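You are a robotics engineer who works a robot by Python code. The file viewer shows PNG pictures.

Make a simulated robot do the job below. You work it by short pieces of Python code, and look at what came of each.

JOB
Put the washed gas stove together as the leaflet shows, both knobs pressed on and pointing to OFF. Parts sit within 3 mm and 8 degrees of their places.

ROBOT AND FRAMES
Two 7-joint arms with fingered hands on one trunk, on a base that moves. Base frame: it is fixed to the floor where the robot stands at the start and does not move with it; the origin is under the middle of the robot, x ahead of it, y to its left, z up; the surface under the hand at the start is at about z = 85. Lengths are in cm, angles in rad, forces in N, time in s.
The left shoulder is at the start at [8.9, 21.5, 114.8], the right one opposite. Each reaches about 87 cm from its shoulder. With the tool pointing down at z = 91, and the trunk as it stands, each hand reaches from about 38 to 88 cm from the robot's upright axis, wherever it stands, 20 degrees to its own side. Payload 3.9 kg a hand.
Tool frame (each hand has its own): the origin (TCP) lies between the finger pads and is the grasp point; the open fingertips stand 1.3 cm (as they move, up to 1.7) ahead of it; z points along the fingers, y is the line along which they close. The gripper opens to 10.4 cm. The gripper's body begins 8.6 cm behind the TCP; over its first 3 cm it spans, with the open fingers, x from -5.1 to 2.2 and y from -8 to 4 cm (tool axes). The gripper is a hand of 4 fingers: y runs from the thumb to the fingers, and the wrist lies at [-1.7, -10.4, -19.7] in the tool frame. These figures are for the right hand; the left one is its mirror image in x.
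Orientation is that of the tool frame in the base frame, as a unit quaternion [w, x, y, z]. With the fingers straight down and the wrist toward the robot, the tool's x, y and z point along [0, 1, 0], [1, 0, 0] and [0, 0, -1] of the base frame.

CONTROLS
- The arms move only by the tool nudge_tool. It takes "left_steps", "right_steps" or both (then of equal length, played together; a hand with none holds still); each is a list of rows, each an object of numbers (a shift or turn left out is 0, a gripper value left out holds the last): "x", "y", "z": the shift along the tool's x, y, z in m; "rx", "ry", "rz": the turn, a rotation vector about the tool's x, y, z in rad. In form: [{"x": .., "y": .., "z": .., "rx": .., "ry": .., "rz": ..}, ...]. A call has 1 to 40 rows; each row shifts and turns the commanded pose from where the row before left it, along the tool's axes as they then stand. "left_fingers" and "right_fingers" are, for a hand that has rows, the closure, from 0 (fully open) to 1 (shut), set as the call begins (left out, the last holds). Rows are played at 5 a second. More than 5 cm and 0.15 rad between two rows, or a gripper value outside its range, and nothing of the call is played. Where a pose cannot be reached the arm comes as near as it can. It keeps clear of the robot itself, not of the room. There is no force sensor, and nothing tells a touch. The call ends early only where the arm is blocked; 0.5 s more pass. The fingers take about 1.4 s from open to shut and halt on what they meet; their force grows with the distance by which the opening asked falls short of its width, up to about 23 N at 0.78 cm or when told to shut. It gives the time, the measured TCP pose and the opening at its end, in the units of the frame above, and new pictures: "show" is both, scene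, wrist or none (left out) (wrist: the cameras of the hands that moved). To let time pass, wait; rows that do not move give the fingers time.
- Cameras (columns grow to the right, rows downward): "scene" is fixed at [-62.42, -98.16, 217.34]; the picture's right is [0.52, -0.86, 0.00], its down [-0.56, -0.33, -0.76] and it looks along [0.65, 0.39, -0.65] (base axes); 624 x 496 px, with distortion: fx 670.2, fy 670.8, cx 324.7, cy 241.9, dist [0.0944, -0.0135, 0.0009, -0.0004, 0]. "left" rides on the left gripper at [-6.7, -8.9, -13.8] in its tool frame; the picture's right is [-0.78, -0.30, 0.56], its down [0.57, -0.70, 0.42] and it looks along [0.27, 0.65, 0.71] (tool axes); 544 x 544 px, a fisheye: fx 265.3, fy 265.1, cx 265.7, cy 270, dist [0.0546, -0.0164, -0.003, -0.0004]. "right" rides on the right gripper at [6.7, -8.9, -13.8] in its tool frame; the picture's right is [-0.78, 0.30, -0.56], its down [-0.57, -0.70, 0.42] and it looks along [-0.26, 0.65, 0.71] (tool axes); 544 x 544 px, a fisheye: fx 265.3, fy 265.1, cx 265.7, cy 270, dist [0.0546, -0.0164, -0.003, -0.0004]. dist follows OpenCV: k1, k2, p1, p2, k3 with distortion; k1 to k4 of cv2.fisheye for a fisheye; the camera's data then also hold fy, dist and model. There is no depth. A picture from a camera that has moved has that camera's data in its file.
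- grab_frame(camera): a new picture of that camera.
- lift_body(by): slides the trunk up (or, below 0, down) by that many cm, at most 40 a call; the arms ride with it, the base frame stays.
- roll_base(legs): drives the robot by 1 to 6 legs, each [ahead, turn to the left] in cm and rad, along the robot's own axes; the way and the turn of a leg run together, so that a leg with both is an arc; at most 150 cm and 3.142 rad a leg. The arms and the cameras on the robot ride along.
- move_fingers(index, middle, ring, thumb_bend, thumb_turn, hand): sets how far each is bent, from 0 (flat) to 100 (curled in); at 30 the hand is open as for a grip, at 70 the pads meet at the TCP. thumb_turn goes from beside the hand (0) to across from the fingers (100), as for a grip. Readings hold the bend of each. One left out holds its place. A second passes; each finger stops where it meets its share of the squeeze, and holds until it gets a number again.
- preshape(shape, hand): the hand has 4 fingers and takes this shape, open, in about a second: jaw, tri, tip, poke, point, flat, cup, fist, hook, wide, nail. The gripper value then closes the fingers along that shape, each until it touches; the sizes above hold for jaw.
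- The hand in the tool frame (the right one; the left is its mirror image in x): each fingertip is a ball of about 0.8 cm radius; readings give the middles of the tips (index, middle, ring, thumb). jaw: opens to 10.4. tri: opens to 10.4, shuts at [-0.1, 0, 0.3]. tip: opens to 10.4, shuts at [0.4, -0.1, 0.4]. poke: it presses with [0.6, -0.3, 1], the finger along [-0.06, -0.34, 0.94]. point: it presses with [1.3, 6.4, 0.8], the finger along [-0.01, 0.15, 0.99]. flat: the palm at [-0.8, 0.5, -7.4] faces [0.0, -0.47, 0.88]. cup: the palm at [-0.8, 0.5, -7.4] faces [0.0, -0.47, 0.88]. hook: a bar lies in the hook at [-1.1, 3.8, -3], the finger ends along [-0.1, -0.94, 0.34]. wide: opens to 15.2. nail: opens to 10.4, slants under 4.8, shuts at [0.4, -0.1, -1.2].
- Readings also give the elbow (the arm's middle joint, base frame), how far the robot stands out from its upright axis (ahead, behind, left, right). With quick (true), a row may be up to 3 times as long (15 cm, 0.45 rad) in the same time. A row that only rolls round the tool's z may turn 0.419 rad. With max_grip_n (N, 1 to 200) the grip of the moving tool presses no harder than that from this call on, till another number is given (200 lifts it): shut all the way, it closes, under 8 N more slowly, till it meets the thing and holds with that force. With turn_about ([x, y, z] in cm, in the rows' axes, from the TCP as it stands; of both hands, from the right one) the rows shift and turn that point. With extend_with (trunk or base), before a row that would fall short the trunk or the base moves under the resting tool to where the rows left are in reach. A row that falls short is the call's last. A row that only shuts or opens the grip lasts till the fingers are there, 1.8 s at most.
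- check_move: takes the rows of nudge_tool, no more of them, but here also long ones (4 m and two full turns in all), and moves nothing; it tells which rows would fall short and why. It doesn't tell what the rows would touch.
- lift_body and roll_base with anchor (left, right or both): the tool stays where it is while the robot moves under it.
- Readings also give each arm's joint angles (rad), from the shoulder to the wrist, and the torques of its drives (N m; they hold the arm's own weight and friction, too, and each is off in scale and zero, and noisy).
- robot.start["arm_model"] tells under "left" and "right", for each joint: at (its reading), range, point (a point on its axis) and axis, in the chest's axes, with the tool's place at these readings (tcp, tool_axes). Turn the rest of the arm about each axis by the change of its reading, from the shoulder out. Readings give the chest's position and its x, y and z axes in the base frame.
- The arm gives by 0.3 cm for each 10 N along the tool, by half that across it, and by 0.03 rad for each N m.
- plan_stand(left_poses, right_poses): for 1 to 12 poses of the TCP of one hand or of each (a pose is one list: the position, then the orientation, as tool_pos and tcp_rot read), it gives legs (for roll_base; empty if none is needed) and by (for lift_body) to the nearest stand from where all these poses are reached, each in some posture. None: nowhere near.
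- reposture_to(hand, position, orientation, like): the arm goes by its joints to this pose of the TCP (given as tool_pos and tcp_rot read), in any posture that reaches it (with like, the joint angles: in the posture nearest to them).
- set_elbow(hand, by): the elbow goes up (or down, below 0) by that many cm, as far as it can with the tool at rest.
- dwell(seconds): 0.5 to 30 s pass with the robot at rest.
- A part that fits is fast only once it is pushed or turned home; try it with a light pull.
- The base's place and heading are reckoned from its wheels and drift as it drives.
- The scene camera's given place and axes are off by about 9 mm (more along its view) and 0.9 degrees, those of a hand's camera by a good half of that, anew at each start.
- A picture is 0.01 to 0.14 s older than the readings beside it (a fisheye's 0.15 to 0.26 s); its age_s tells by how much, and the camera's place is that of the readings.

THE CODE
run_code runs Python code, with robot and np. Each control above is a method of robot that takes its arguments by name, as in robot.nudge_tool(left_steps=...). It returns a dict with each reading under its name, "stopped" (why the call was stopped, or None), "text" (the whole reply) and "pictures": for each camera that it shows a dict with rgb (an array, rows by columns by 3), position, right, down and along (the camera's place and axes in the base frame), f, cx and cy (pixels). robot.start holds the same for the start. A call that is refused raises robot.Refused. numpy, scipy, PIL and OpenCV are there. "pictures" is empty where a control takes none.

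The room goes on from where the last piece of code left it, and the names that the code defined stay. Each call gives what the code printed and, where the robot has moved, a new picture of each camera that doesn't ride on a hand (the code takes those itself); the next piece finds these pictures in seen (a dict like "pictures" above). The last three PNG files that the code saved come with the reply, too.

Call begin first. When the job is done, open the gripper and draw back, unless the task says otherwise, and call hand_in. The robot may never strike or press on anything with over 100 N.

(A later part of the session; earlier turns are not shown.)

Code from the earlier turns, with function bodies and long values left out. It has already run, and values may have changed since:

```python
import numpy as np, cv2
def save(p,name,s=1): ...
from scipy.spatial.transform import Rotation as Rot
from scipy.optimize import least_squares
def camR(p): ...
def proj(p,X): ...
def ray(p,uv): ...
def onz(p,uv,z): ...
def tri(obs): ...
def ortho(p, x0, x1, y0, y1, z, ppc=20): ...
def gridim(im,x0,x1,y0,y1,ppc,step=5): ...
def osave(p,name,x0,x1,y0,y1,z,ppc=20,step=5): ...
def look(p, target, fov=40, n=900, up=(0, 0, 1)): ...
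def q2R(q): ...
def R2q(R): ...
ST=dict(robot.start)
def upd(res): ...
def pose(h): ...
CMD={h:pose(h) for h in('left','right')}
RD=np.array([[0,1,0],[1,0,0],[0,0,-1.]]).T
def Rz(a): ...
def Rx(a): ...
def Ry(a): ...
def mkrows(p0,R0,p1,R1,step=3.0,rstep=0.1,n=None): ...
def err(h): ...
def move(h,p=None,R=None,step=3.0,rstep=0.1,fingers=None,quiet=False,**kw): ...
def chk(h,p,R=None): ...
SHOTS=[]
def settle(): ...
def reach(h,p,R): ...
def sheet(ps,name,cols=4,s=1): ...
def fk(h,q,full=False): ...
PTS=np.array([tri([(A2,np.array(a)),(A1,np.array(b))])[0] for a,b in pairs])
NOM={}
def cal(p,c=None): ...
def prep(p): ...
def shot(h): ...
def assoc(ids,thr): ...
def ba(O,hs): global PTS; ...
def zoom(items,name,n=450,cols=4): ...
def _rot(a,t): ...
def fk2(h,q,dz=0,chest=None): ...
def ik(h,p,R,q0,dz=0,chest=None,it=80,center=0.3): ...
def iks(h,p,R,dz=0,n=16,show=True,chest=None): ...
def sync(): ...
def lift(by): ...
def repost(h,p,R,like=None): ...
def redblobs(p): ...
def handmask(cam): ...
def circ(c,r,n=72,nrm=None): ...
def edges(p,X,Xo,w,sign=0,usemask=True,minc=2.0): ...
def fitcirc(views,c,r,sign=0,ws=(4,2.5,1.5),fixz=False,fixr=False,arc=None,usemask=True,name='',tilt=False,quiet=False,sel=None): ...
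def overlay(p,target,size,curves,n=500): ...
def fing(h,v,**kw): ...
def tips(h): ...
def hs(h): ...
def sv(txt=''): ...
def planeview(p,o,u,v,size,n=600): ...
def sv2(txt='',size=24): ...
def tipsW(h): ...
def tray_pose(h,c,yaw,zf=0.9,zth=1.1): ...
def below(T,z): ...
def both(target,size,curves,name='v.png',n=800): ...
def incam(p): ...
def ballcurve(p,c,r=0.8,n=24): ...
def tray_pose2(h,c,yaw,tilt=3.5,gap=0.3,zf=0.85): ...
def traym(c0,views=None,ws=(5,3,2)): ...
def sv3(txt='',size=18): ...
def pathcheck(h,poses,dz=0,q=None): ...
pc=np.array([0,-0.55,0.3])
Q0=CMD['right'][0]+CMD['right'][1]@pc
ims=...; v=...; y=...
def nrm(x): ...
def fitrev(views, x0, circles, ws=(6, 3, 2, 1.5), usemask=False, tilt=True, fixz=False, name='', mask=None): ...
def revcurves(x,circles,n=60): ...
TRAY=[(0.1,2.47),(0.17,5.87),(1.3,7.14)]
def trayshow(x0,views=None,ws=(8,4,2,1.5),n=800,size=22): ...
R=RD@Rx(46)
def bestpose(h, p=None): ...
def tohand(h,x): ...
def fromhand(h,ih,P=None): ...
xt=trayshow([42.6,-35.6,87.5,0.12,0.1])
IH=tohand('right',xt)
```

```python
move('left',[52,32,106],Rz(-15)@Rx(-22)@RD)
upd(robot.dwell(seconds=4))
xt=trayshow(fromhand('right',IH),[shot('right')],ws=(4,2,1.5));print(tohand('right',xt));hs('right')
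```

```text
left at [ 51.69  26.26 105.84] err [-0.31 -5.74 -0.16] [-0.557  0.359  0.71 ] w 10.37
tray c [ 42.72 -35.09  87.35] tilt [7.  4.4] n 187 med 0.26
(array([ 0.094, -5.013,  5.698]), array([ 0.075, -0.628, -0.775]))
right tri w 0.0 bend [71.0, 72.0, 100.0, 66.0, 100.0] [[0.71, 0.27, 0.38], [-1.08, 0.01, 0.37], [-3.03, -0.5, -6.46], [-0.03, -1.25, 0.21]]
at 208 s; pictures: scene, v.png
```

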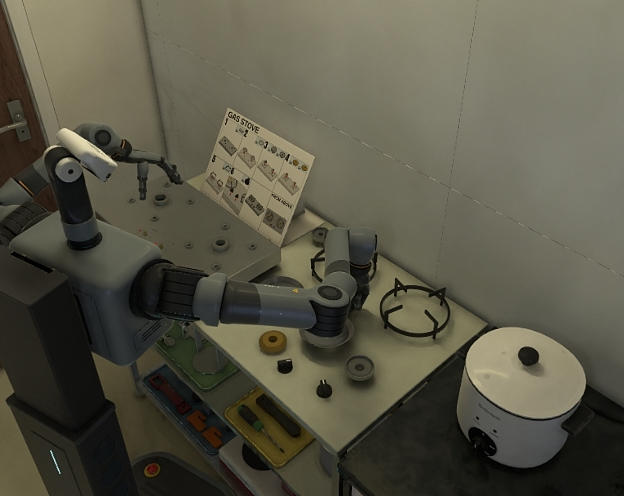

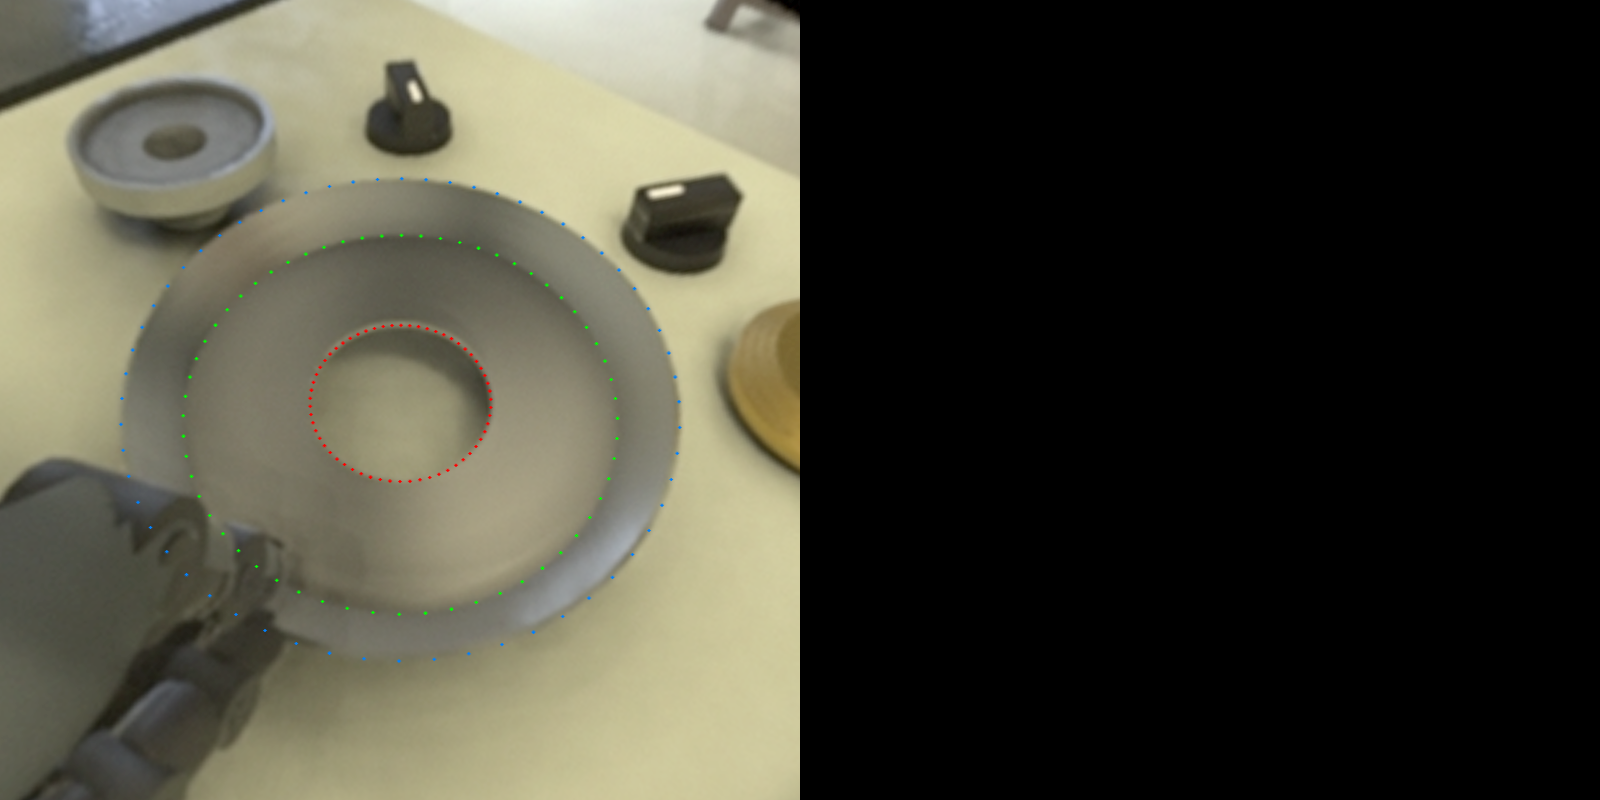

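```python
print(ST['left_joint angles'],pose('left'))
def move(h,p=None,R=None,step=3.0,rstep=0.1,fingers=None,quiet=False,check=True,tol=0.7,**kw):
    p0,R0=CMD[h]
    p=p0.copy() if p is None else np.array(p,float); R=R0 if R is None else R
    rows=mkrows(p0,R0,p,R,step,rstep)
    if check and (np.linalg.norm(p-p0)>2 or not np.allclose(R,R0,atol=0.03)) and 'extend_with' not in kw:
        ok,t=reach(h,p,R)
        if not ok: raise RuntimeError('unreachable: '+t)
    ok=True
    for i in range(0,len(rows),40):
        a={h+'_steps':rows[i:i+40]}
        if fingers is not None: a[h+'_fingers']=fingers
        res=upd(robot.nudge_tool(**a,**kw))
        if res['stopped'] or 'short' in res['text']: ok=False;break
    CMD[h]=(p,R)
    e,er=err(h)
    if not quiet or not ok: print(h,'at',pose(h)[0],'err',e.round(2),er.round(1),'w',ST[h+'_gripper_width'])
    if not ok or np.linalg.norm(e)>tol:
        print(res['text'][:600])
        if not ok:
            CMD[h]=pose(h); raise RuntimeError('move did not finish')
    return res
r=upd(robot.nudge_tool(left_steps=[{}]));print(r['text'][:300]);CMD['left']=pose('left')
S=iks('left',[52,32,106],Rz(-15)@Rx(-22)@RD)
```

```text
[0.187, 1.124, 0.086, 1.806, -1.62, 1.262, -3.007] (array([ 51.72,  26.21, 105.83]), array([[ 0.227,  0.968, -0.103],
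       [ 0.895, -0.249, -0.37 ],
       [-0.384, -0.008, -0.923]]))
t: 208.6
left_tool_pos: [51.72, 26.21, 105.83]
left_tcp_rot: [0.117, 0.774, 0.601, -0.157]
left_gripper_width: 10.37
left_shape: jaw
left_bend: [30.0, 30.0, 30.0, 30.0, 98.0]
left_fingertips: [[-1.19, 5.92, 0.31], [1.15, 6.03, 0.41], [3.53, 6.0, 0.02], [-0.02, -6.02, 0.09]]
left_joint angles: [0.187
   [-0.54  2.02  0.43  1.97  2.3  -0.61  0.05] margin 0.54 elbow [ 11.  48. 134.]
   [ 0.04  1.32  0.15  2.06  1.62 -1.14  0.33] margin 0.45 elbow [ 11.  50. 116.]
   [ 0.94  1.91 -1.02  2.09  2.13 -0.66  0.14] margin 0.42 elbow [ 11.  50. 132.]
   [-0.38  2.29 -0.16  1.86  0.11  0.53  2.21] margin 0.27 elbow [ 13.  45. 139.]
   [ 0.99  1.88 -1.28  1.8  -0.69  0.68  2.76] margin 0.24 elbow [ 11.  50. 131.]
   [2.11 0.01 2.38 2.09 1.92 1.6  1.37] margin 0.19 elbow [ 34.  12. 136.]
at 209 s; pictures: scene
```

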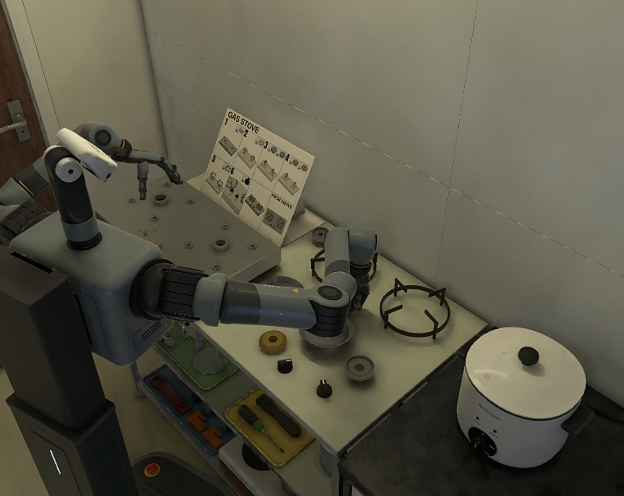

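```python
move('left',[52,24,112],Rz(0)@RD);move('left',[54,30,126],Rz(10)@RD)
S=iks('left',[54,32,124],Rz(10)@RD)
```

```text
left at [ 51.9   24.1  112.01] err [-0.1   0.1   0.01] [ 0.2 -0.2  0. ] w 10.37
left at [ 53.77  30.06 125.88] err [-0.23  0.06 -0.12] [-0.1  0.1 -0.3] w 10.37
   [ 1.55  1.74 -1.08  1.75 -1.54  1.38 -2.55] margin 0.45 elbow [ 15.  48. 133.]
   [-0.28  2.15  0.66  2.    1.73 -1.17  0.91] margin 0.41 elbow [ 11.  46. 138.]
   [ 1.42  1.77 -0.95  2.13  1.53 -1.38  0.94] margin 0.39 elbow [ 15.  49. 132.]
   [ 2.38 -0.35  2.01  2.13  1.65  1.35  1.99] margin 0.06 elbow [ 26.   2. 137.]
   [ 1.76 -0.35  1.24  1.77 -1.16 -1.79 -0.71] margin 0.05 elbow [ 33.   5. 125.]
   [ 2.2  -0.36  1.79  1.75 -1.46 -1.48 -0.79] margin 0.04 elbow [ 29.   2. 133.]
at 212 s; pictures: scene
```

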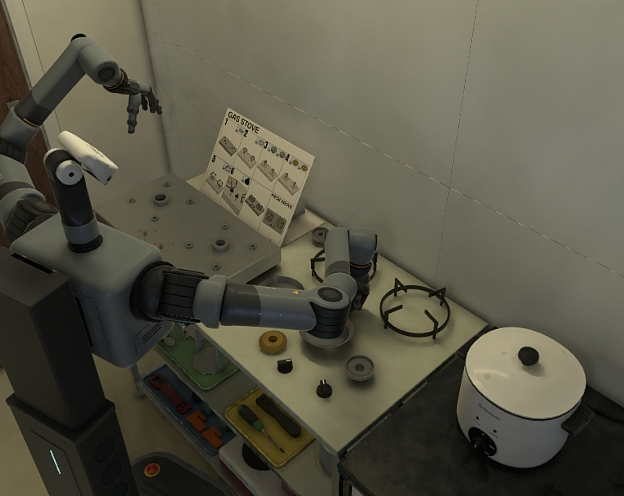

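```python
try:
    repost('left',[52,32,126],Rz(10)@RD,[1.42,1.77,-0.95,2.13,1.53,-1.38,0.94])
    move('left',[54,33,106],Rz(-30)@Rx(-22)@RD);settle();print(ST['left_joint angles'],ST['left_elbow'])
    a=shot('left');save(a,'l.png',1.5)
except robot.Refused as e: print(e)
```

```text
left at [ 52.04  31.88 125.91] (array([ 0.04, -0.12, -0.09]), array([ 0.   ,  0.   , -0.271])) [1.358, 1.81, -0.82, 2.154, 1.588, -1.428, 0.932] [13.25, 48.69, 132.78]
left at [ 54.16  33.01 105.85] err [ 0.16  0.01 -0.15] [-0.2  0.   0.3] w 10.38
[1.119, 1.745, -1.138, 1.817, 2.334, -0.909, -0.262] [15.25, 49.57, 129.55]
at 220 s; pictures: scene, l.png
```

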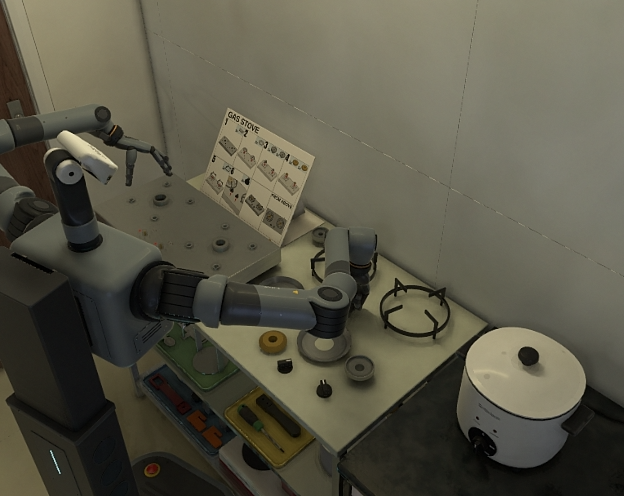

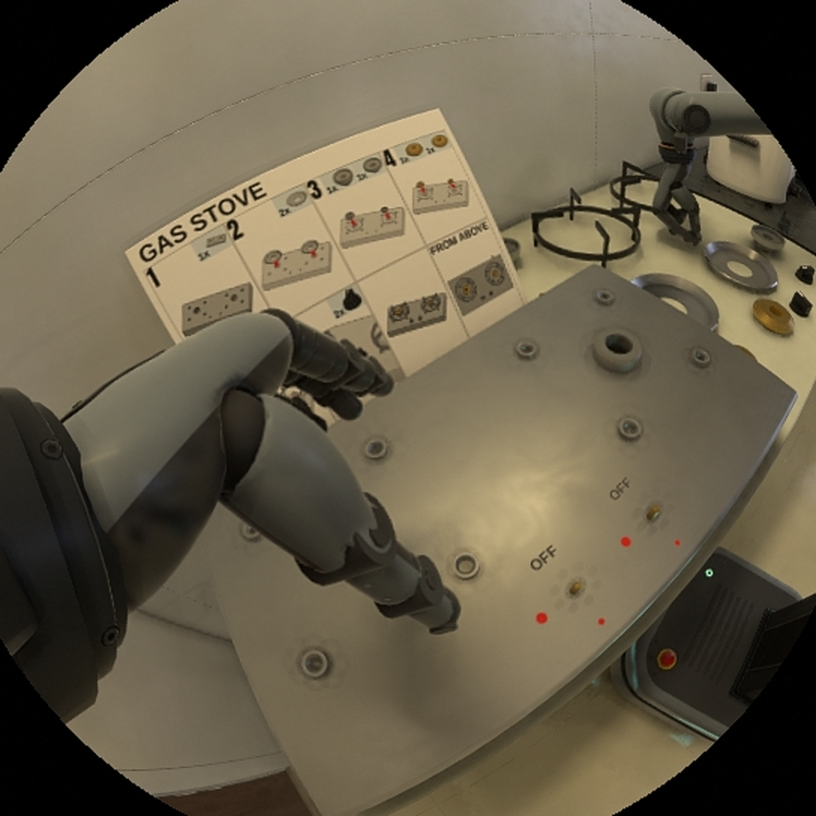

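```python
hs('right');print(pose('right'))
b=shot('right');save(b,'r.png',2)
xt=trayshow([41,-35,85.05],[b,shot('left')],ws=(12,6,3,1.5))
```

```text
right tri w 0.0 bend [71.0, 72.0, 100.0, 70.0, 100.0] [[0.74, 0.03, 0.24], [-1.15, -0.11, 0.29], [-3.03, -0.5, -6.46], [0.04, -0.19, 0.0]]
(array([ 50.32, -35.15,  87.83]), array([[-0.001,  0.692, -0.722],
       [ 1.   ,  0.002,  0.001],
       [ 0.002, -0.722, -0.692]]))
tray c [ 41.1  -35.41  84.99] tilt [0.1 0.1] n 389 med 0.28
at 220 s; pictures: r.png, v.png
```

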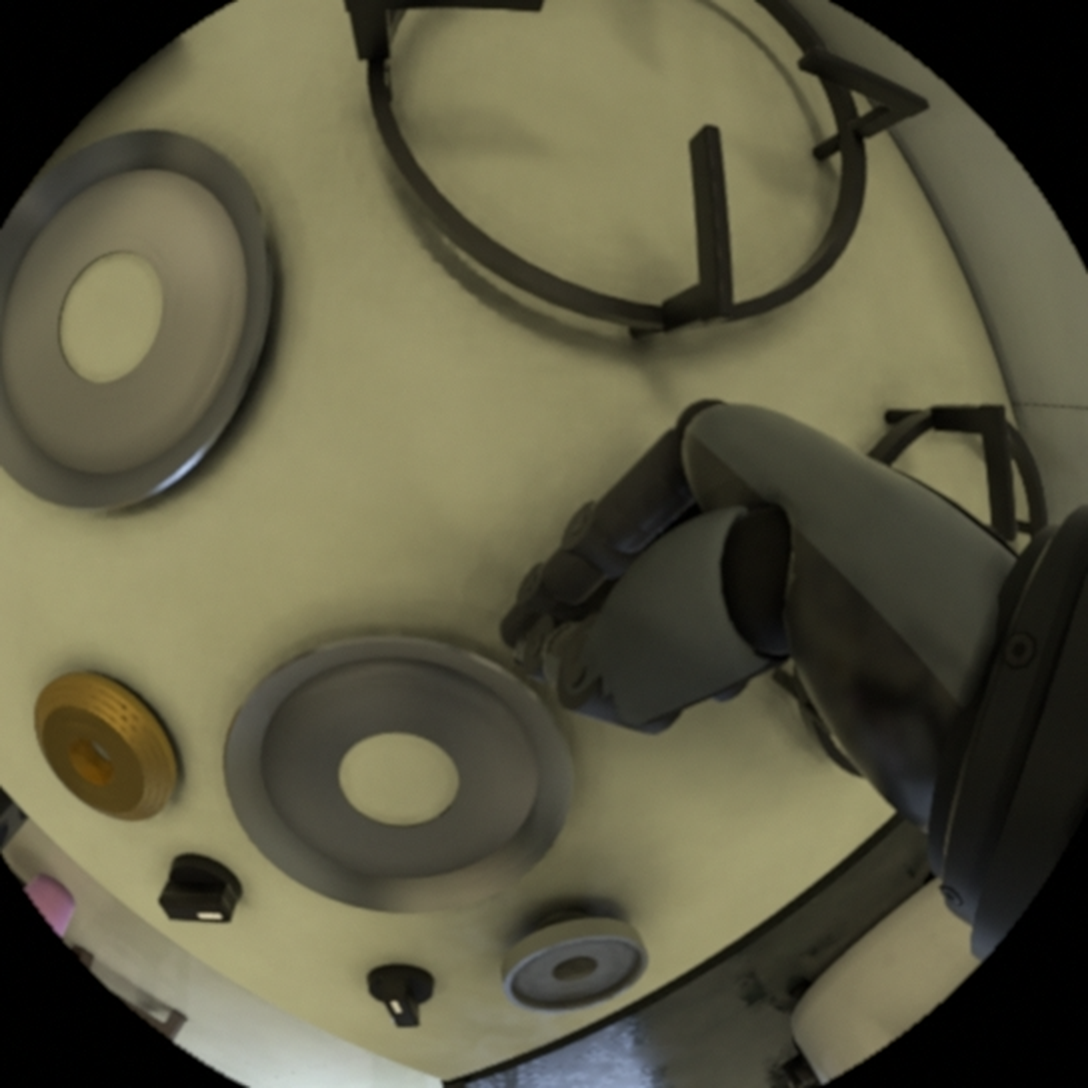

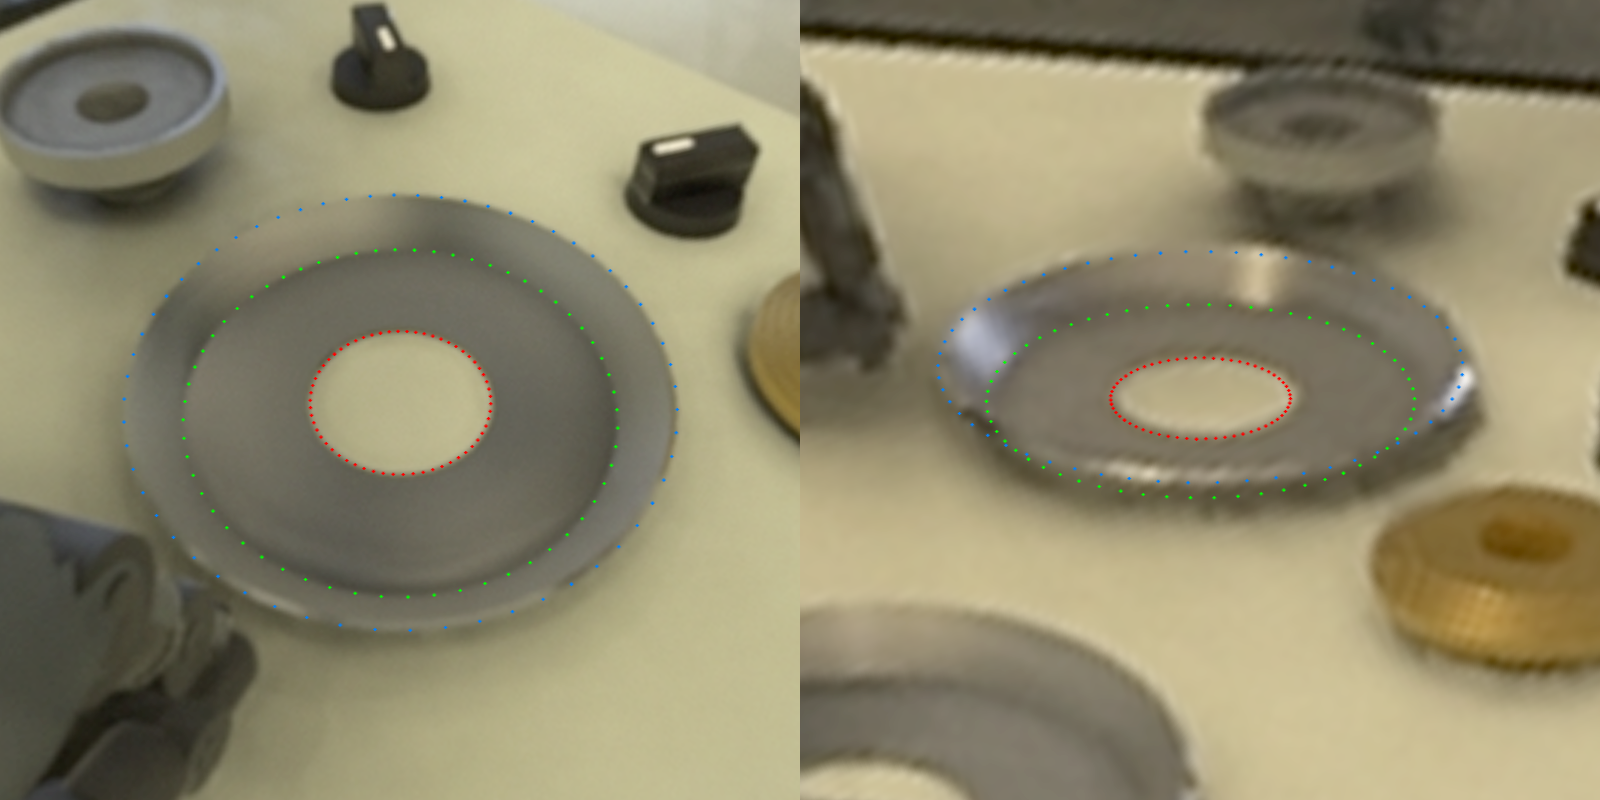

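```python
def dirv(a): return np.array([np.cos(np.radians(a)),np.sin(np.radians(a)),0.])
def deep_pose(h,x,phi,pitch=46,s=0.7,yoff=0.0):
    n=nrm(x);Rt=Rot.align_vectors([n],[[0,0,1]])[0].as_matrix()
    R=Rt@Rz(phi)@RD@Rx(pitch)
    c=x[:3]+Rt@(dirv(phi)*(5.88+0.745*s+0.05)+[0,0,0.17+0.669*s-0.05])
    return c-R@np.array([0,yoff,0.33]),R
for phi in(105,120):
    pL,RL=deep_pose('left',np.array([43.5,-35,87.3,0,0]),phi)
    pD,RDd=deep_pose('left',np.array([60,36,93.6,0,0]),85)
    pD2,RDd2=deep_pose('left',np.array([51.9,6.1,93.6,0,0]),80)
    pathcheck('left',[([50,10,112],Rz(30)@RD@Rx(30)),(pL+[0,5,15],RL),(pL,RL),(pL+[0,0,14],RL),(pD2+[0,0,6],RDd2),(pD2,RDd2),(pD+[0,0,6],RDd),(pD,RDd)])
```

```text
[ 50.  10. 112.] [ 1.75  1.2  -1.39  2.04  1.81 -1.54  1.72] err 0.00 margin 0.34 elbow [ 29.  40. 134.] wrist [ 50.  12. 134.]
[ 41.8 -23.5 103.1] [ 2.64  0.08 -2.02  1.64  2.86 -0.67  3.  ] err 1.61 margin 0.00 elbow [ 22.   6. 145.] wrist [ 38. -17. 124.]
[ 41.8 -28.5  88.1] [ 2.41 -0.35 -2.15  1.29  2.86 -0.54  3.  ] err 2.72 margin 0.00 elbow [ 24.  -2. 134.] wrist [ 38. -22. 109.]
[ 41.8 -28.5 102.1] [ 2.6  -0.07 -2.    1.42  2.86 -0.75  3.  ] err 2.81 margin 0.00 elbow [ 22.   2. 142.] wrist [ 38. -22. 123.]
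[ 53.1  12.7 100.4] [ 1.6   1.28 -1.6   2.02  1.85 -1.19  2.38] err 0.14 margin 0.00 elbow [ 28.  43. 131.] wrist [ 53.  20. 122.]
[53.1 12.7 94.4] [ 1.26  1.22 -1.37  2.    1.64 -1.22  2.41] err 0.00 margin 0.49 elbow [ 28.  44. 124.] wrist [ 53.  20. 116.]
[ 60.6  42.7 100.4] [ 1.18  1.36 -1.21  1.28  1.84 -1.48  1.63] err 0.00 margin 0.53 elbow [ 25.  46. 125.] wrist [ 60.  50. 122.]
[60.6 42.7 94.4] [ 1.05  1.3  -1.14  1.25  1.77 -1.4   1.62] err 0.00 margin 0.55 elbow [ 25.  46. 122.] wrist [ 60.  50. 116.]
[ 50.  10. 112.] [ 1.75  1.2  -1.39  2.04  1.81 -1.54  1.72] err 0.00 margin 0.34 elbow [ 29.  40. 134.] wrist [ 50.  12. 134.]
[ 40.2 -24.2 103.1] [ 2.78 -0.02 -2.03  1.61  2.86 -0.68  3.  ] err 14.38 margin 0.00 elbow [ 18.   3. 145.] wrist [ 35. -20. 125.]
[ 40.2 -29.2  88.1] [ 2.57 -0.4  -2.13  1.27  2.86 -0.55  3.  ] err 18.65 margin 0.00 elbow [ 20.  -3. 135.] wrist [ 37. -25. 113.]
[ 40.2 -29.2 102.1] [ 2.74 -0.17 -2.01  1.38  2.86 -0.76  3.  ] err 15.97 margin 0.00 elbow [ 19.  -0. 142.] wrist [ 35. -25. 124.]
[ 53.1  12.7 100.4] [ 1.63  1.28 -1.63  2.02  1.86 -1.17  2.37] err 5.37 margin 0.00 elbow [ 28.  43. 131.] wrist [ 53.  20. 122.]
[53.1 12.7 94.4] [ 1.26  1.22 -1.37  2.    1.64 -1.22  2.41] err 0.00 margin 0.49 elbow [ 28.  44. 124.] wrist [ 53.  20. 116.]
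[ 60.6  42.7 100.4] [ 1.18  1.36 -1.21  1.28  1.84 -1.48  1.63] err 0.00 margin 0.53 elbow [ 25.  46. 125.] wrist [ 60.  50. 122.]
[60.6 42.7 94.4] [ 1.05  1.3  -1.14  1.25  1.77 -1.4   1.62] err 0.00 margin 0.55 elbow [ 25.  46. 122.] wrist [ 60.  50. 116.]
at 220 s; pictures: none, as the robot has not moved
```

```python
for C in([43.5,-35,87.3],[45,-31,87.3]):
  for phi in(70,90,120):
    pL,RL=deep_pose('left',np.array(C+[0,0]),phi);print(C,phi);iks('left',pL,RL,0,12)
```

```text
[43.5, -35, 87.3] 70
   [ 1.24 -0.09 -1.25  1.16  1.21 -1.4   2.66] margin 0.31 elbow [ 34.  11. 112.]
   [ 1.05 -0.26 -0.68  0.8  -2.47  1.56 -0.97] margin 0.14 elbow [ 30.   9. 108.]
[43.5, -35, 87.3] 90
   [ 1.52 -0.01 -1.56  0.98 -1.49  1.12 -0.3 ] margin 0.39 elbow [ 36.  11. 119.]
   [ 0.8  -0.28 -0.97  1.28  0.58 -1.68  2.9 ] margin 0.1 elbow [ 26.   9. 103.]
[43.5, -35, 87.3] 120
   [ 1.58 -0.05 -1.62  1.48  1.38 -1.12 -2.3 ] margin 0.35 elbow [ 35.   9. 120.]
   [ 1.6  -0.09 -1.6   1.07 -1.57  1.11  0.43] margin 0.31 elbow [ 35.   8. 120.]
[45, -31, 87.3] 70
   [ 1.45  0.06 -1.51  0.9  -1.47  1.19 -0.84] margin 0.46 elbow [ 36.  13. 118.]
   [ 1.14  0.01 -1.18  1.29  1.13 -1.47  2.63] margin 0.38 elbow [ 34.  15. 110.]
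[45, -31, 87.3] 90
   [ 1.5   0.12 -1.57  1.12 -1.5   1.11 -0.31] margin 0.53 elbow [ 37.  15. 119.]
   [ 0.68 -0.25 -0.88  1.38  0.47 -1.76  2.79] margin 0.15 elbow [ 25.  11. 101.]
[45, -31, 87.3] 120
   [ 1.56  0.09 -1.64  1.62  1.35 -1.11 -2.29] margin 0.49 elbow [ 37.  13. 121.]
   [ 1.56  0.05 -1.6   1.22 -1.61  1.1   0.44] margin 0.45 elbow [ 36.  12. 120.]
at 220 s; pictures: none, as the robot has not moved
```

```python
pL,RL=deep_pose('left',np.array([44.5,-33,87.3,0,0]),110)
S=iks('left',[50,28,126],Rz(60)@RD@Rx(30),0,16)
q0=[s for s in S if s[0][5]>0 and s[0][0]>0.8 and s[0][2]<0][0][0]
old=CMD['left'];CMD['left']=(np.array([50,28,126.]),Rz(60)@RD@Rx(30))
pathcheck('left',[(pL+[0,25,20],RL),(pL+[0,5,8],RL),(pL,RL),(pL+[0,0,14],RL),(pD2+[0,0,6],RDd2),(pD2,RDd2),(pD+[0,0,6],RDd),(pD,RDd)],q=q0)
CMD['left']=old
```

```text
[ 2.09  1.56 -1.57  1.85  2.   -1.83  1.76] margin 0.18 elbow [ 19.  45. 138.]
   [ 2.07  1.52 -1.67  1.48 -1.25  1.84 -1.75] margin 0.16 elbow [ 20.  45. 138.]
   [-0.55  2.41  0.95  1.65  2.2  -1.68  1.61] margin 0.16 elbow [ 16.  41. 142.]
   [ 2.25 -0.26  1.9   1.48 -1.95 -1.78  0.23] margin 0.14 elbow [ 29.   4. 136.]
   [ 2.74  0.04  2.37  1.77  0.65  1.39 -2.97] margin 0.04 elbow [ 21.   8. 148.]
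[ 42.2  -1.7 108.1] [ 1.77  1.07 -1.5   2.02 -1.27  1.25  0.05] err 0.00 margin 0.25 elbow [ 31.  37. 134.] wrist [ 38.   4. 129.]
[ 42.2 -21.7  96.1] [ 1.7   0.28 -1.57  1.44 -1.45  1.14  0.25] err 0.00 margin 0.57 elbow [ 38.  17. 126.] wrist [ 38. -16. 117.]
[ 42.2 -26.7  88.1] [ 1.56  0.02 -1.6   1.14 -1.55  1.09  0.2 ] err 0.00 margin 0.43 elbow [ 36.  12. 120.] wrist [ 38. -21. 109.]
[ 42.2 -26.7 102.1] [ 1.83  0.17 -1.51  1.26 -1.32  1.22  0.2 ] err 0.00 margin 0.46 elbow [ 36.  13. 129.] wrist [ 38. -21. 123.]
[ 53.1  12.7 100.4] [ 1.41  1.24 -1.46  1.65 -1.29  1.3  -1.1 ] err 0.00 margin 0.71 elbow [ 28.  43. 127.] wrist [ 53.  20. 122.]
[53.1 12.7 94.4] [ 1.28  1.18 -1.43  1.61 -1.38  1.22 -1.11] err 0.00 margin 0.72 elbow [ 29.  43. 124.] wrist [ 53.  20. 116.]
[ 60.6  42.7 100.4] [ 1.23  1.33 -1.4   0.88 -1.18  1.47 -1.89] err 0.00 margin 0.53 elbow [ 26.  46. 125.] wrist [ 60.  50. 122.]
[60.6 42.7 94.4] [ 1.12  1.26 -1.37  0.84 -1.19  1.38 -1.91] err 0.00 margin 0.55 elbow [ 26.  45. 122.] wrist [ 60.  50. 116.]
at 220 s; pictures: none, as the robot has not moved
```

```python
move('left',[52,30,122],Rz(20)@RD)
S=iks('left',[52,28,122],Rz(40)@RD,0,16)
q0=[s for s in S if s[0][5]>0 and s[0][0]>0.8 and s[0][2]<0][0][0]
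repost('left',[52,28,122],Rz(40)@RD,q0)
upd(robot.preshape(shape='tri',hand='left'));fing('left',0.8);hs('left')
move('left',[46,8,112],Rz(80)@RD@Rx(30));print(ST['left_joint angles'])
move('left',pL+[0,14,14],RL);print(ST['left_joint angles'])
settle();a=shot('left');save(a,'l.png',1.5)
```

```text
left at [ 52.02  29.97 122.08] err [ 0.02 -0.03  0.08] [ 0.1 -0.3  0.2] w 10.38
   [ 1.66  1.58 -1.13  1.87 -1.78  1.73 -1.86] margin 0.27 elbow [ 20.  47. 134.]
   [ 1.84  1.64 -1.41  2.25  1.42 -1.67  1.64] margin 0.26 elbow [ 18.  47. 135.]
   [-0.42  2.37  0.75  1.72 -1.42  1.39 -1.89] margin 0.2 elbow [ 15.  42. 142.]
   [ 1.23 -0.37  0.57  1.86 -1.14 -1.97 -0.04] margin 0.03 elbow [ 32.   7. 113.]
left at [ 51.98  27.98 121.98] (array([-0.02, -0.02, -0.02]), array([-0.159,  0.201,  0.202])) [1.66, 1.573, -1.127, 1.859, -1.772, 1.738, -1.857] [19.91, 46.74, 133.72]
left tri w 2.22 bend [62.0, 62.0, 95.0, 61.0, 100.0] [[-0.84, 1.82, 0.36], [1.11, 1.8, 0.37], [3.02, -0.64, -5.37], [0.02, -1.98, 0.31]]
left at [ 46.17   7.97 112.06] err [ 0.17 -0.03  0.06] [ 0.3 -0.1 -0.1] w 2.18
[1.543, 1.124, -1.175, 1.833, -1.415, 1.777, -0.702]
left at [ 42.17 -12.68 102.09] err [-0.04  0.03 -0.03] [ 0.1 -0.1 -0. ] w 2.18
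[1.489, 0.583, -1.278, 1.754, -1.606, 1.401, 0.237]
at 235 s; pictures: scene, l.png
```

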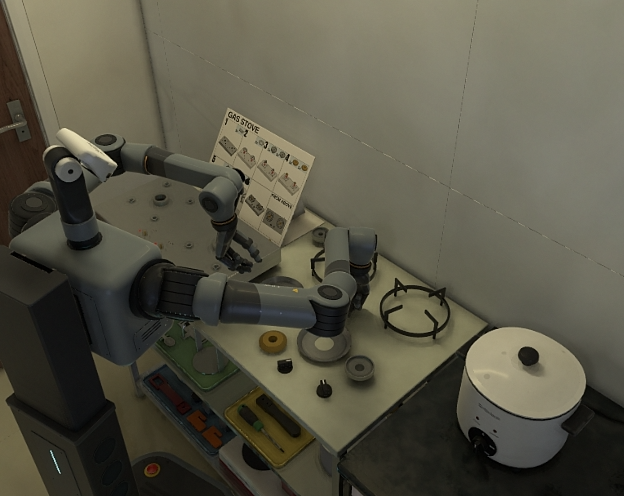

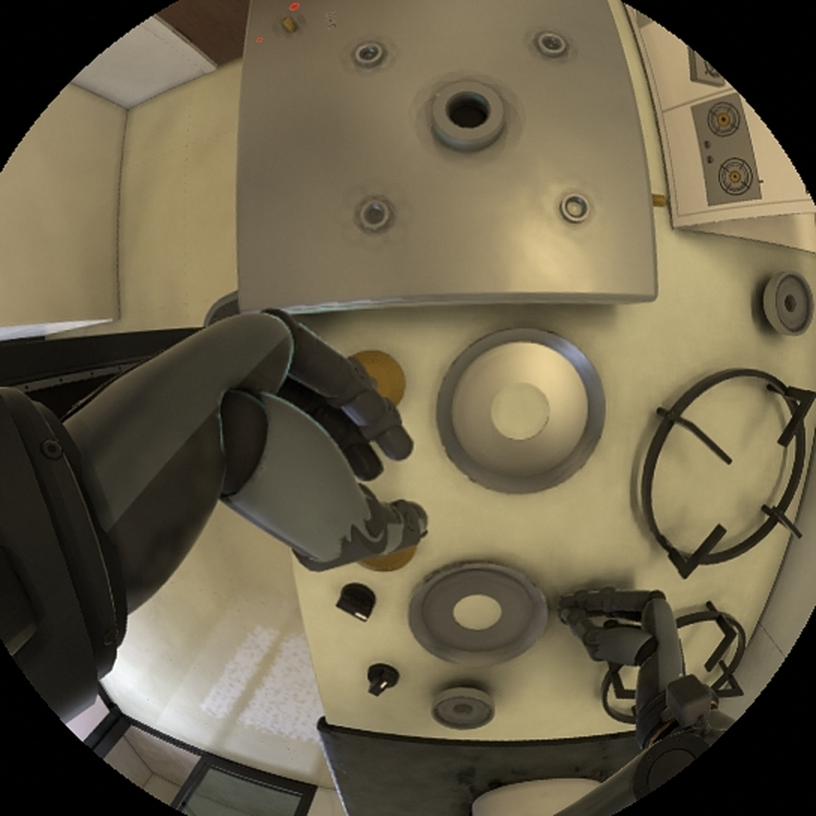

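```python
fing('right',0.8);move('right',CMD['right'][0]+[0,0,4])
def shallow_pose(h,c,phi):
    s=1 if h=='right' else -1
    R=Rz(phi)@RD
    return np.array([c[0],c[1],86.38])+6.75*dirv(phi)+0.15*s*dirv(phi+90),R
P0,Rp=shallow_pose('right',[41.1,-35.4],-25)
move('right',P0+[0,0,4],Rp);move('right',P0+[0,0,1.5],step=1);move('right',P0,step=0.5);settle();print(tipsW('right'))
fing('right',1,max_grip_n=10);settle();hs('right')
move('right',P0+[3.4,1.9,0.05],step=0.6);settle()
xt=trayshow([44.4,-33.5,85.05])
```

```text
right at [ 50.18 -35.34  91.74] err [-0.12 -0.15  0.04] [0.2 0.1 0. ] w 1.94
right at [ 47.46 -38.09  90.48] err [0.18 0.03 0.1 ] [ 0.2  0.3 -0. ] w 1.94
right at [ 47.42 -38.12  87.88] err [ 0.14 -0.    0.  ] [ 0.2  0.3 -0. ] w 1.94
right at [ 47.38 -38.16  86.63] err [ 0.1  -0.04  0.25] [ 0.2  0.3 -0. ] w 1.94
[[ 49.349 -38.168  86.19 ]
 [ 48.51  -39.928  86.207]
 [ 45.525 -40.625  92.049]
 [ 45.632 -37.39   86.432]]
right tri w 0.16 bend [69.0, 70.0, 100.0, 70.0, 100.0] [[0.81, 0.85, 0.44], [-1.1, 0.76, 0.37], [-3.02, -0.74, -6.28], [0.04, -0.81, 0.25]]
right at [ 50.74 -36.18  86.62] err [0.06 0.04 0.19] [0.2 0.4 0.1] w 0.15
tray c [ 44.4  -33.95  84.97] tilt [0.6 0.5] n 288 med 0.38
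at 247 s; pictures: scene, v.png
```

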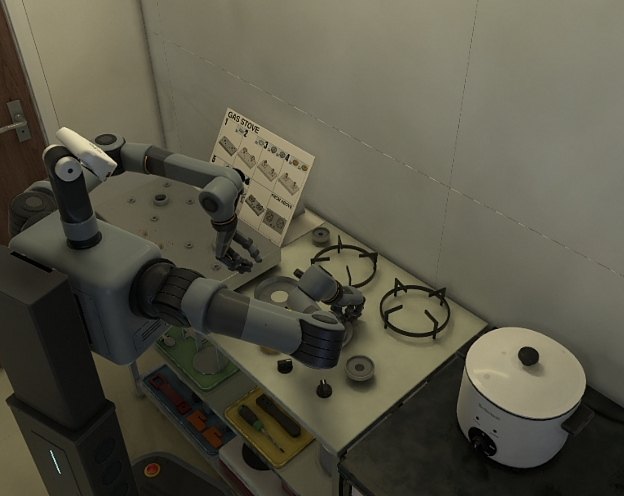

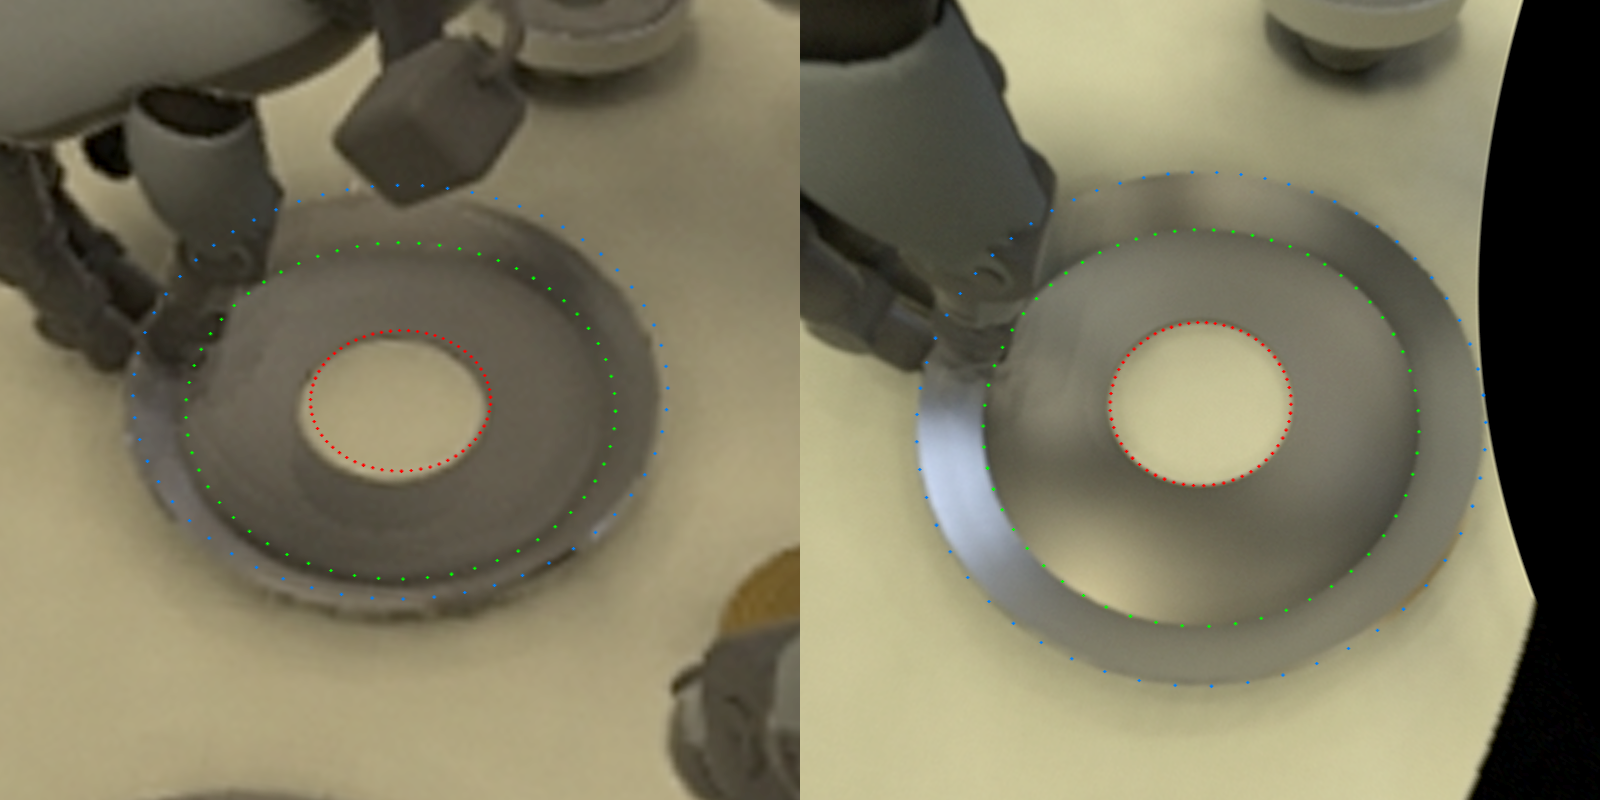

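```python
views=[([46,8,110],Rz(100)@RD@Rx(35)),([42,22,106],Rz(110)@RD@Rx(45)),([44,26,104],Rz(90)@RD@Rx(15)),([42,30,106],Rz(130)@RD@Rx(30)),([48,24,106],Rz(70)@RD@Rx(50)),([44,32,106],Rz(60)@RD@Rx(-10))]
i0=len(SHOTS)
for p,R in views:
    ok,t=reach('left',p,R)
    if not ok: print('skip',p,t); continue
    move('left',p,R); settle(); shot('left')
sheet(SHOTS[i0:],'l.png',3,0.9)
ids=[p['id'] for p in SHOTS if p['cam']!='scene' and (p['id']<28 or p['id']>=i0 or p['id'] in(i0-2,i0-5,i0-6))]
ba(assoc(ids,5),['left','right']);print(PTS[-4:])
```

```text
left at [ 46.     8.27 110.02] err [0.   0.27 0.02] [-0.2  0.1  0.1] w 2.18
left at [ 42.    22.12 106.  ] err [0.   0.12 0.  ] [ 0.  -0.1 -0.1] w 2.18
left at [ 44.12  26.08 104.17] err [0.12 0.08 0.17] [0.1 0.  0.1] w 2.18
left at [ 41.91  30.13 106.12] err [-0.09  0.13  0.12] [ 0.1 -0.   0.4] w 2.18
left at [ 47.96  23.99 106.  ] err [-0.04 -0.01  0.  ] [ 0.1  0.1 -0.4] w 2.18
left at [ 44.01  32.04 105.96] err [ 0.01  0.04 -0.04] [-0.1  0.1 -0.2] w 2.18
left [ 0.116  0.098 -0.38 ] [ 0.29   0.491 -0.556] sd [0.045 0.038 0.055] [0.055 0.044 0.05 ]
right [-0.281  0.234  0.397] [ 0.289 -0.08  -0.35 ] sd [0.056 0.054 0.064] [0.067 0.071 0.058]
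0 left 5 rms 0.35 0.06 [-0.023  0.002  0.035] [ 0.043 -0.047  0.04 ]
1 right 2 rms 0.37 0.07 [0.007 0.01  0.015] [-0.065  0.039  0.003]
2 left 12 rms 0.48 0.09 [0.025 0.044 0.041] [-0.082  0.038 -0.014]
3 left 14 rms 0.76 0.07 [-0.131 -0.013 -0.011] [ 0.017 -0.039 -0.104]
4 left 10 rms 0.23 0.11 [ 0.015 -0.03   0.054] [-0.007  0.01  -0.042]
5 left 6 rms 1.25 0.08 [ 0.07  -0.095 -0.08 ] [0.075 0.071 0.02 ]
6 left 12 rms 0.96 0.07 [ 0.012  0.12  -0.1  ] [-0.091  0.001 -0.027]
7 left 14 rms 0.05 0.04 [ 0.    -0.001 -0.002] [ 0.001  0.009 -0.003]
8 left 10 rms 0.96 0.05 [-0.102 -0.041  0.039] [ 0.085 -0.082 -0.025]
9 left 12 rms 0.59 0.05 [ 0.014  0.034 -0.003] [0.008 0.041 0.132]
10 left 14 rms 0.56 0.08 [-0.037 -0.004  0.077] [-0.028 -0.096 -0.007]
11 left 14 rms 0.36 0.05 [ 0.038  0.034 -0.024] [-0.038  0.017  0.051]
12 left 10 rms 0.17 0.05 [-0.    -0.014  0.016] [0.018 0.02  0.031]
13 left 6 rms 0.46 0.06 [ 0.017 -0.043 -0.023] [0.06  0.014 0.063]
15 left 1 rms 0.48 0.07 [0.025 0.003 0.012] [ 0.016  0.049 -0.048]
17 right 6 rms 0.46 0.06 [ 0.002 -0.026 -0.012] [0.075 0.    0.06 ]
18 right 10 rms 0.34 0.07 [-0.044 -0.01   0.   ] [ 0.008 -0.034 -0.022]
19 right 9 rms 0.3 0.09 [-0.025  0.012  0.019] [-0.03  -0.052  0.027]
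20 right 13 rms 0.37 0.08 [-0.048 -0.016  0.062] [-0.065 -0.033  0.038]
21 right 6 rms 0.74 0.05 [ 0.062 -0.019  0.043] [0.013 0.098 0.01 ]
22 right 5 rms 1.42 0.11 [ 0.147 -0.015  0.022] [ 0.025  0.187 -0.134]
23 right 13 rms 0.95 0.07 [-0.07   0.042 -0.014] [-0.091 -0.145 -0.009]
24 right 11 rms 0.3 0.06 [ 0.026 -0.01  -0.011] [ 0.026  0.049 -0.011]
25 right 11 rms 0.58 0.07 [ 0.005  0.077 -0.13 ] [ 0.018 -0.014 -0.026]
26 right 14 rms 0.12 0.07 [ 0.004  0.014 -0.01 ] [-0.009  0.001  0.035]
27 right 9 rms 0.52 0.06 [-0.001 -0.017 -0.034] [ 0.107 -0.033 -0.028]
84 left 10 rms 0.25 0.06 [ 0.014 -0.033  0.027] [ 0.013  0.002 -0.007]
88 left 2 rms 0.2 0.05 [-0.006 -0.004 -0.013] [ 0.025 -0.014 -0.005]
90 left 8 rms 0.12 0.05 [ 0.    -0.003 -0.007] [ 0.016 -0.016  0.048]
91 left 7 rms 0.39 0.05 [-0.011 -0.017 -0.036] [ 0.025  0.034 -0.065]
92 left 6 rms 0.68 0.05 [-0.019  0.054  0.018] [-0.083 -0.043  0.036]
93 left 6 rms 0.6 0.1 [-0.067  0.022 -0.015] [-0.045 -0.053  0.014]
94 left 5 rms 0.23 0.11 [ 0.017  0.017 -0.025] [-0.02   0.029 -0.047]
95 left 8 rms 0.24 0.05 [ 0.017  0.005 -0.011] [-0.024  0.026 -0.03 ]
[[45.464 31.544 92.35 ]
 [41.83  29.463 92.346]
 [43.263 23.435 92.355]
 [39.63  21.349 92.353]]
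at 263 s; pictures: scene, l.png
```

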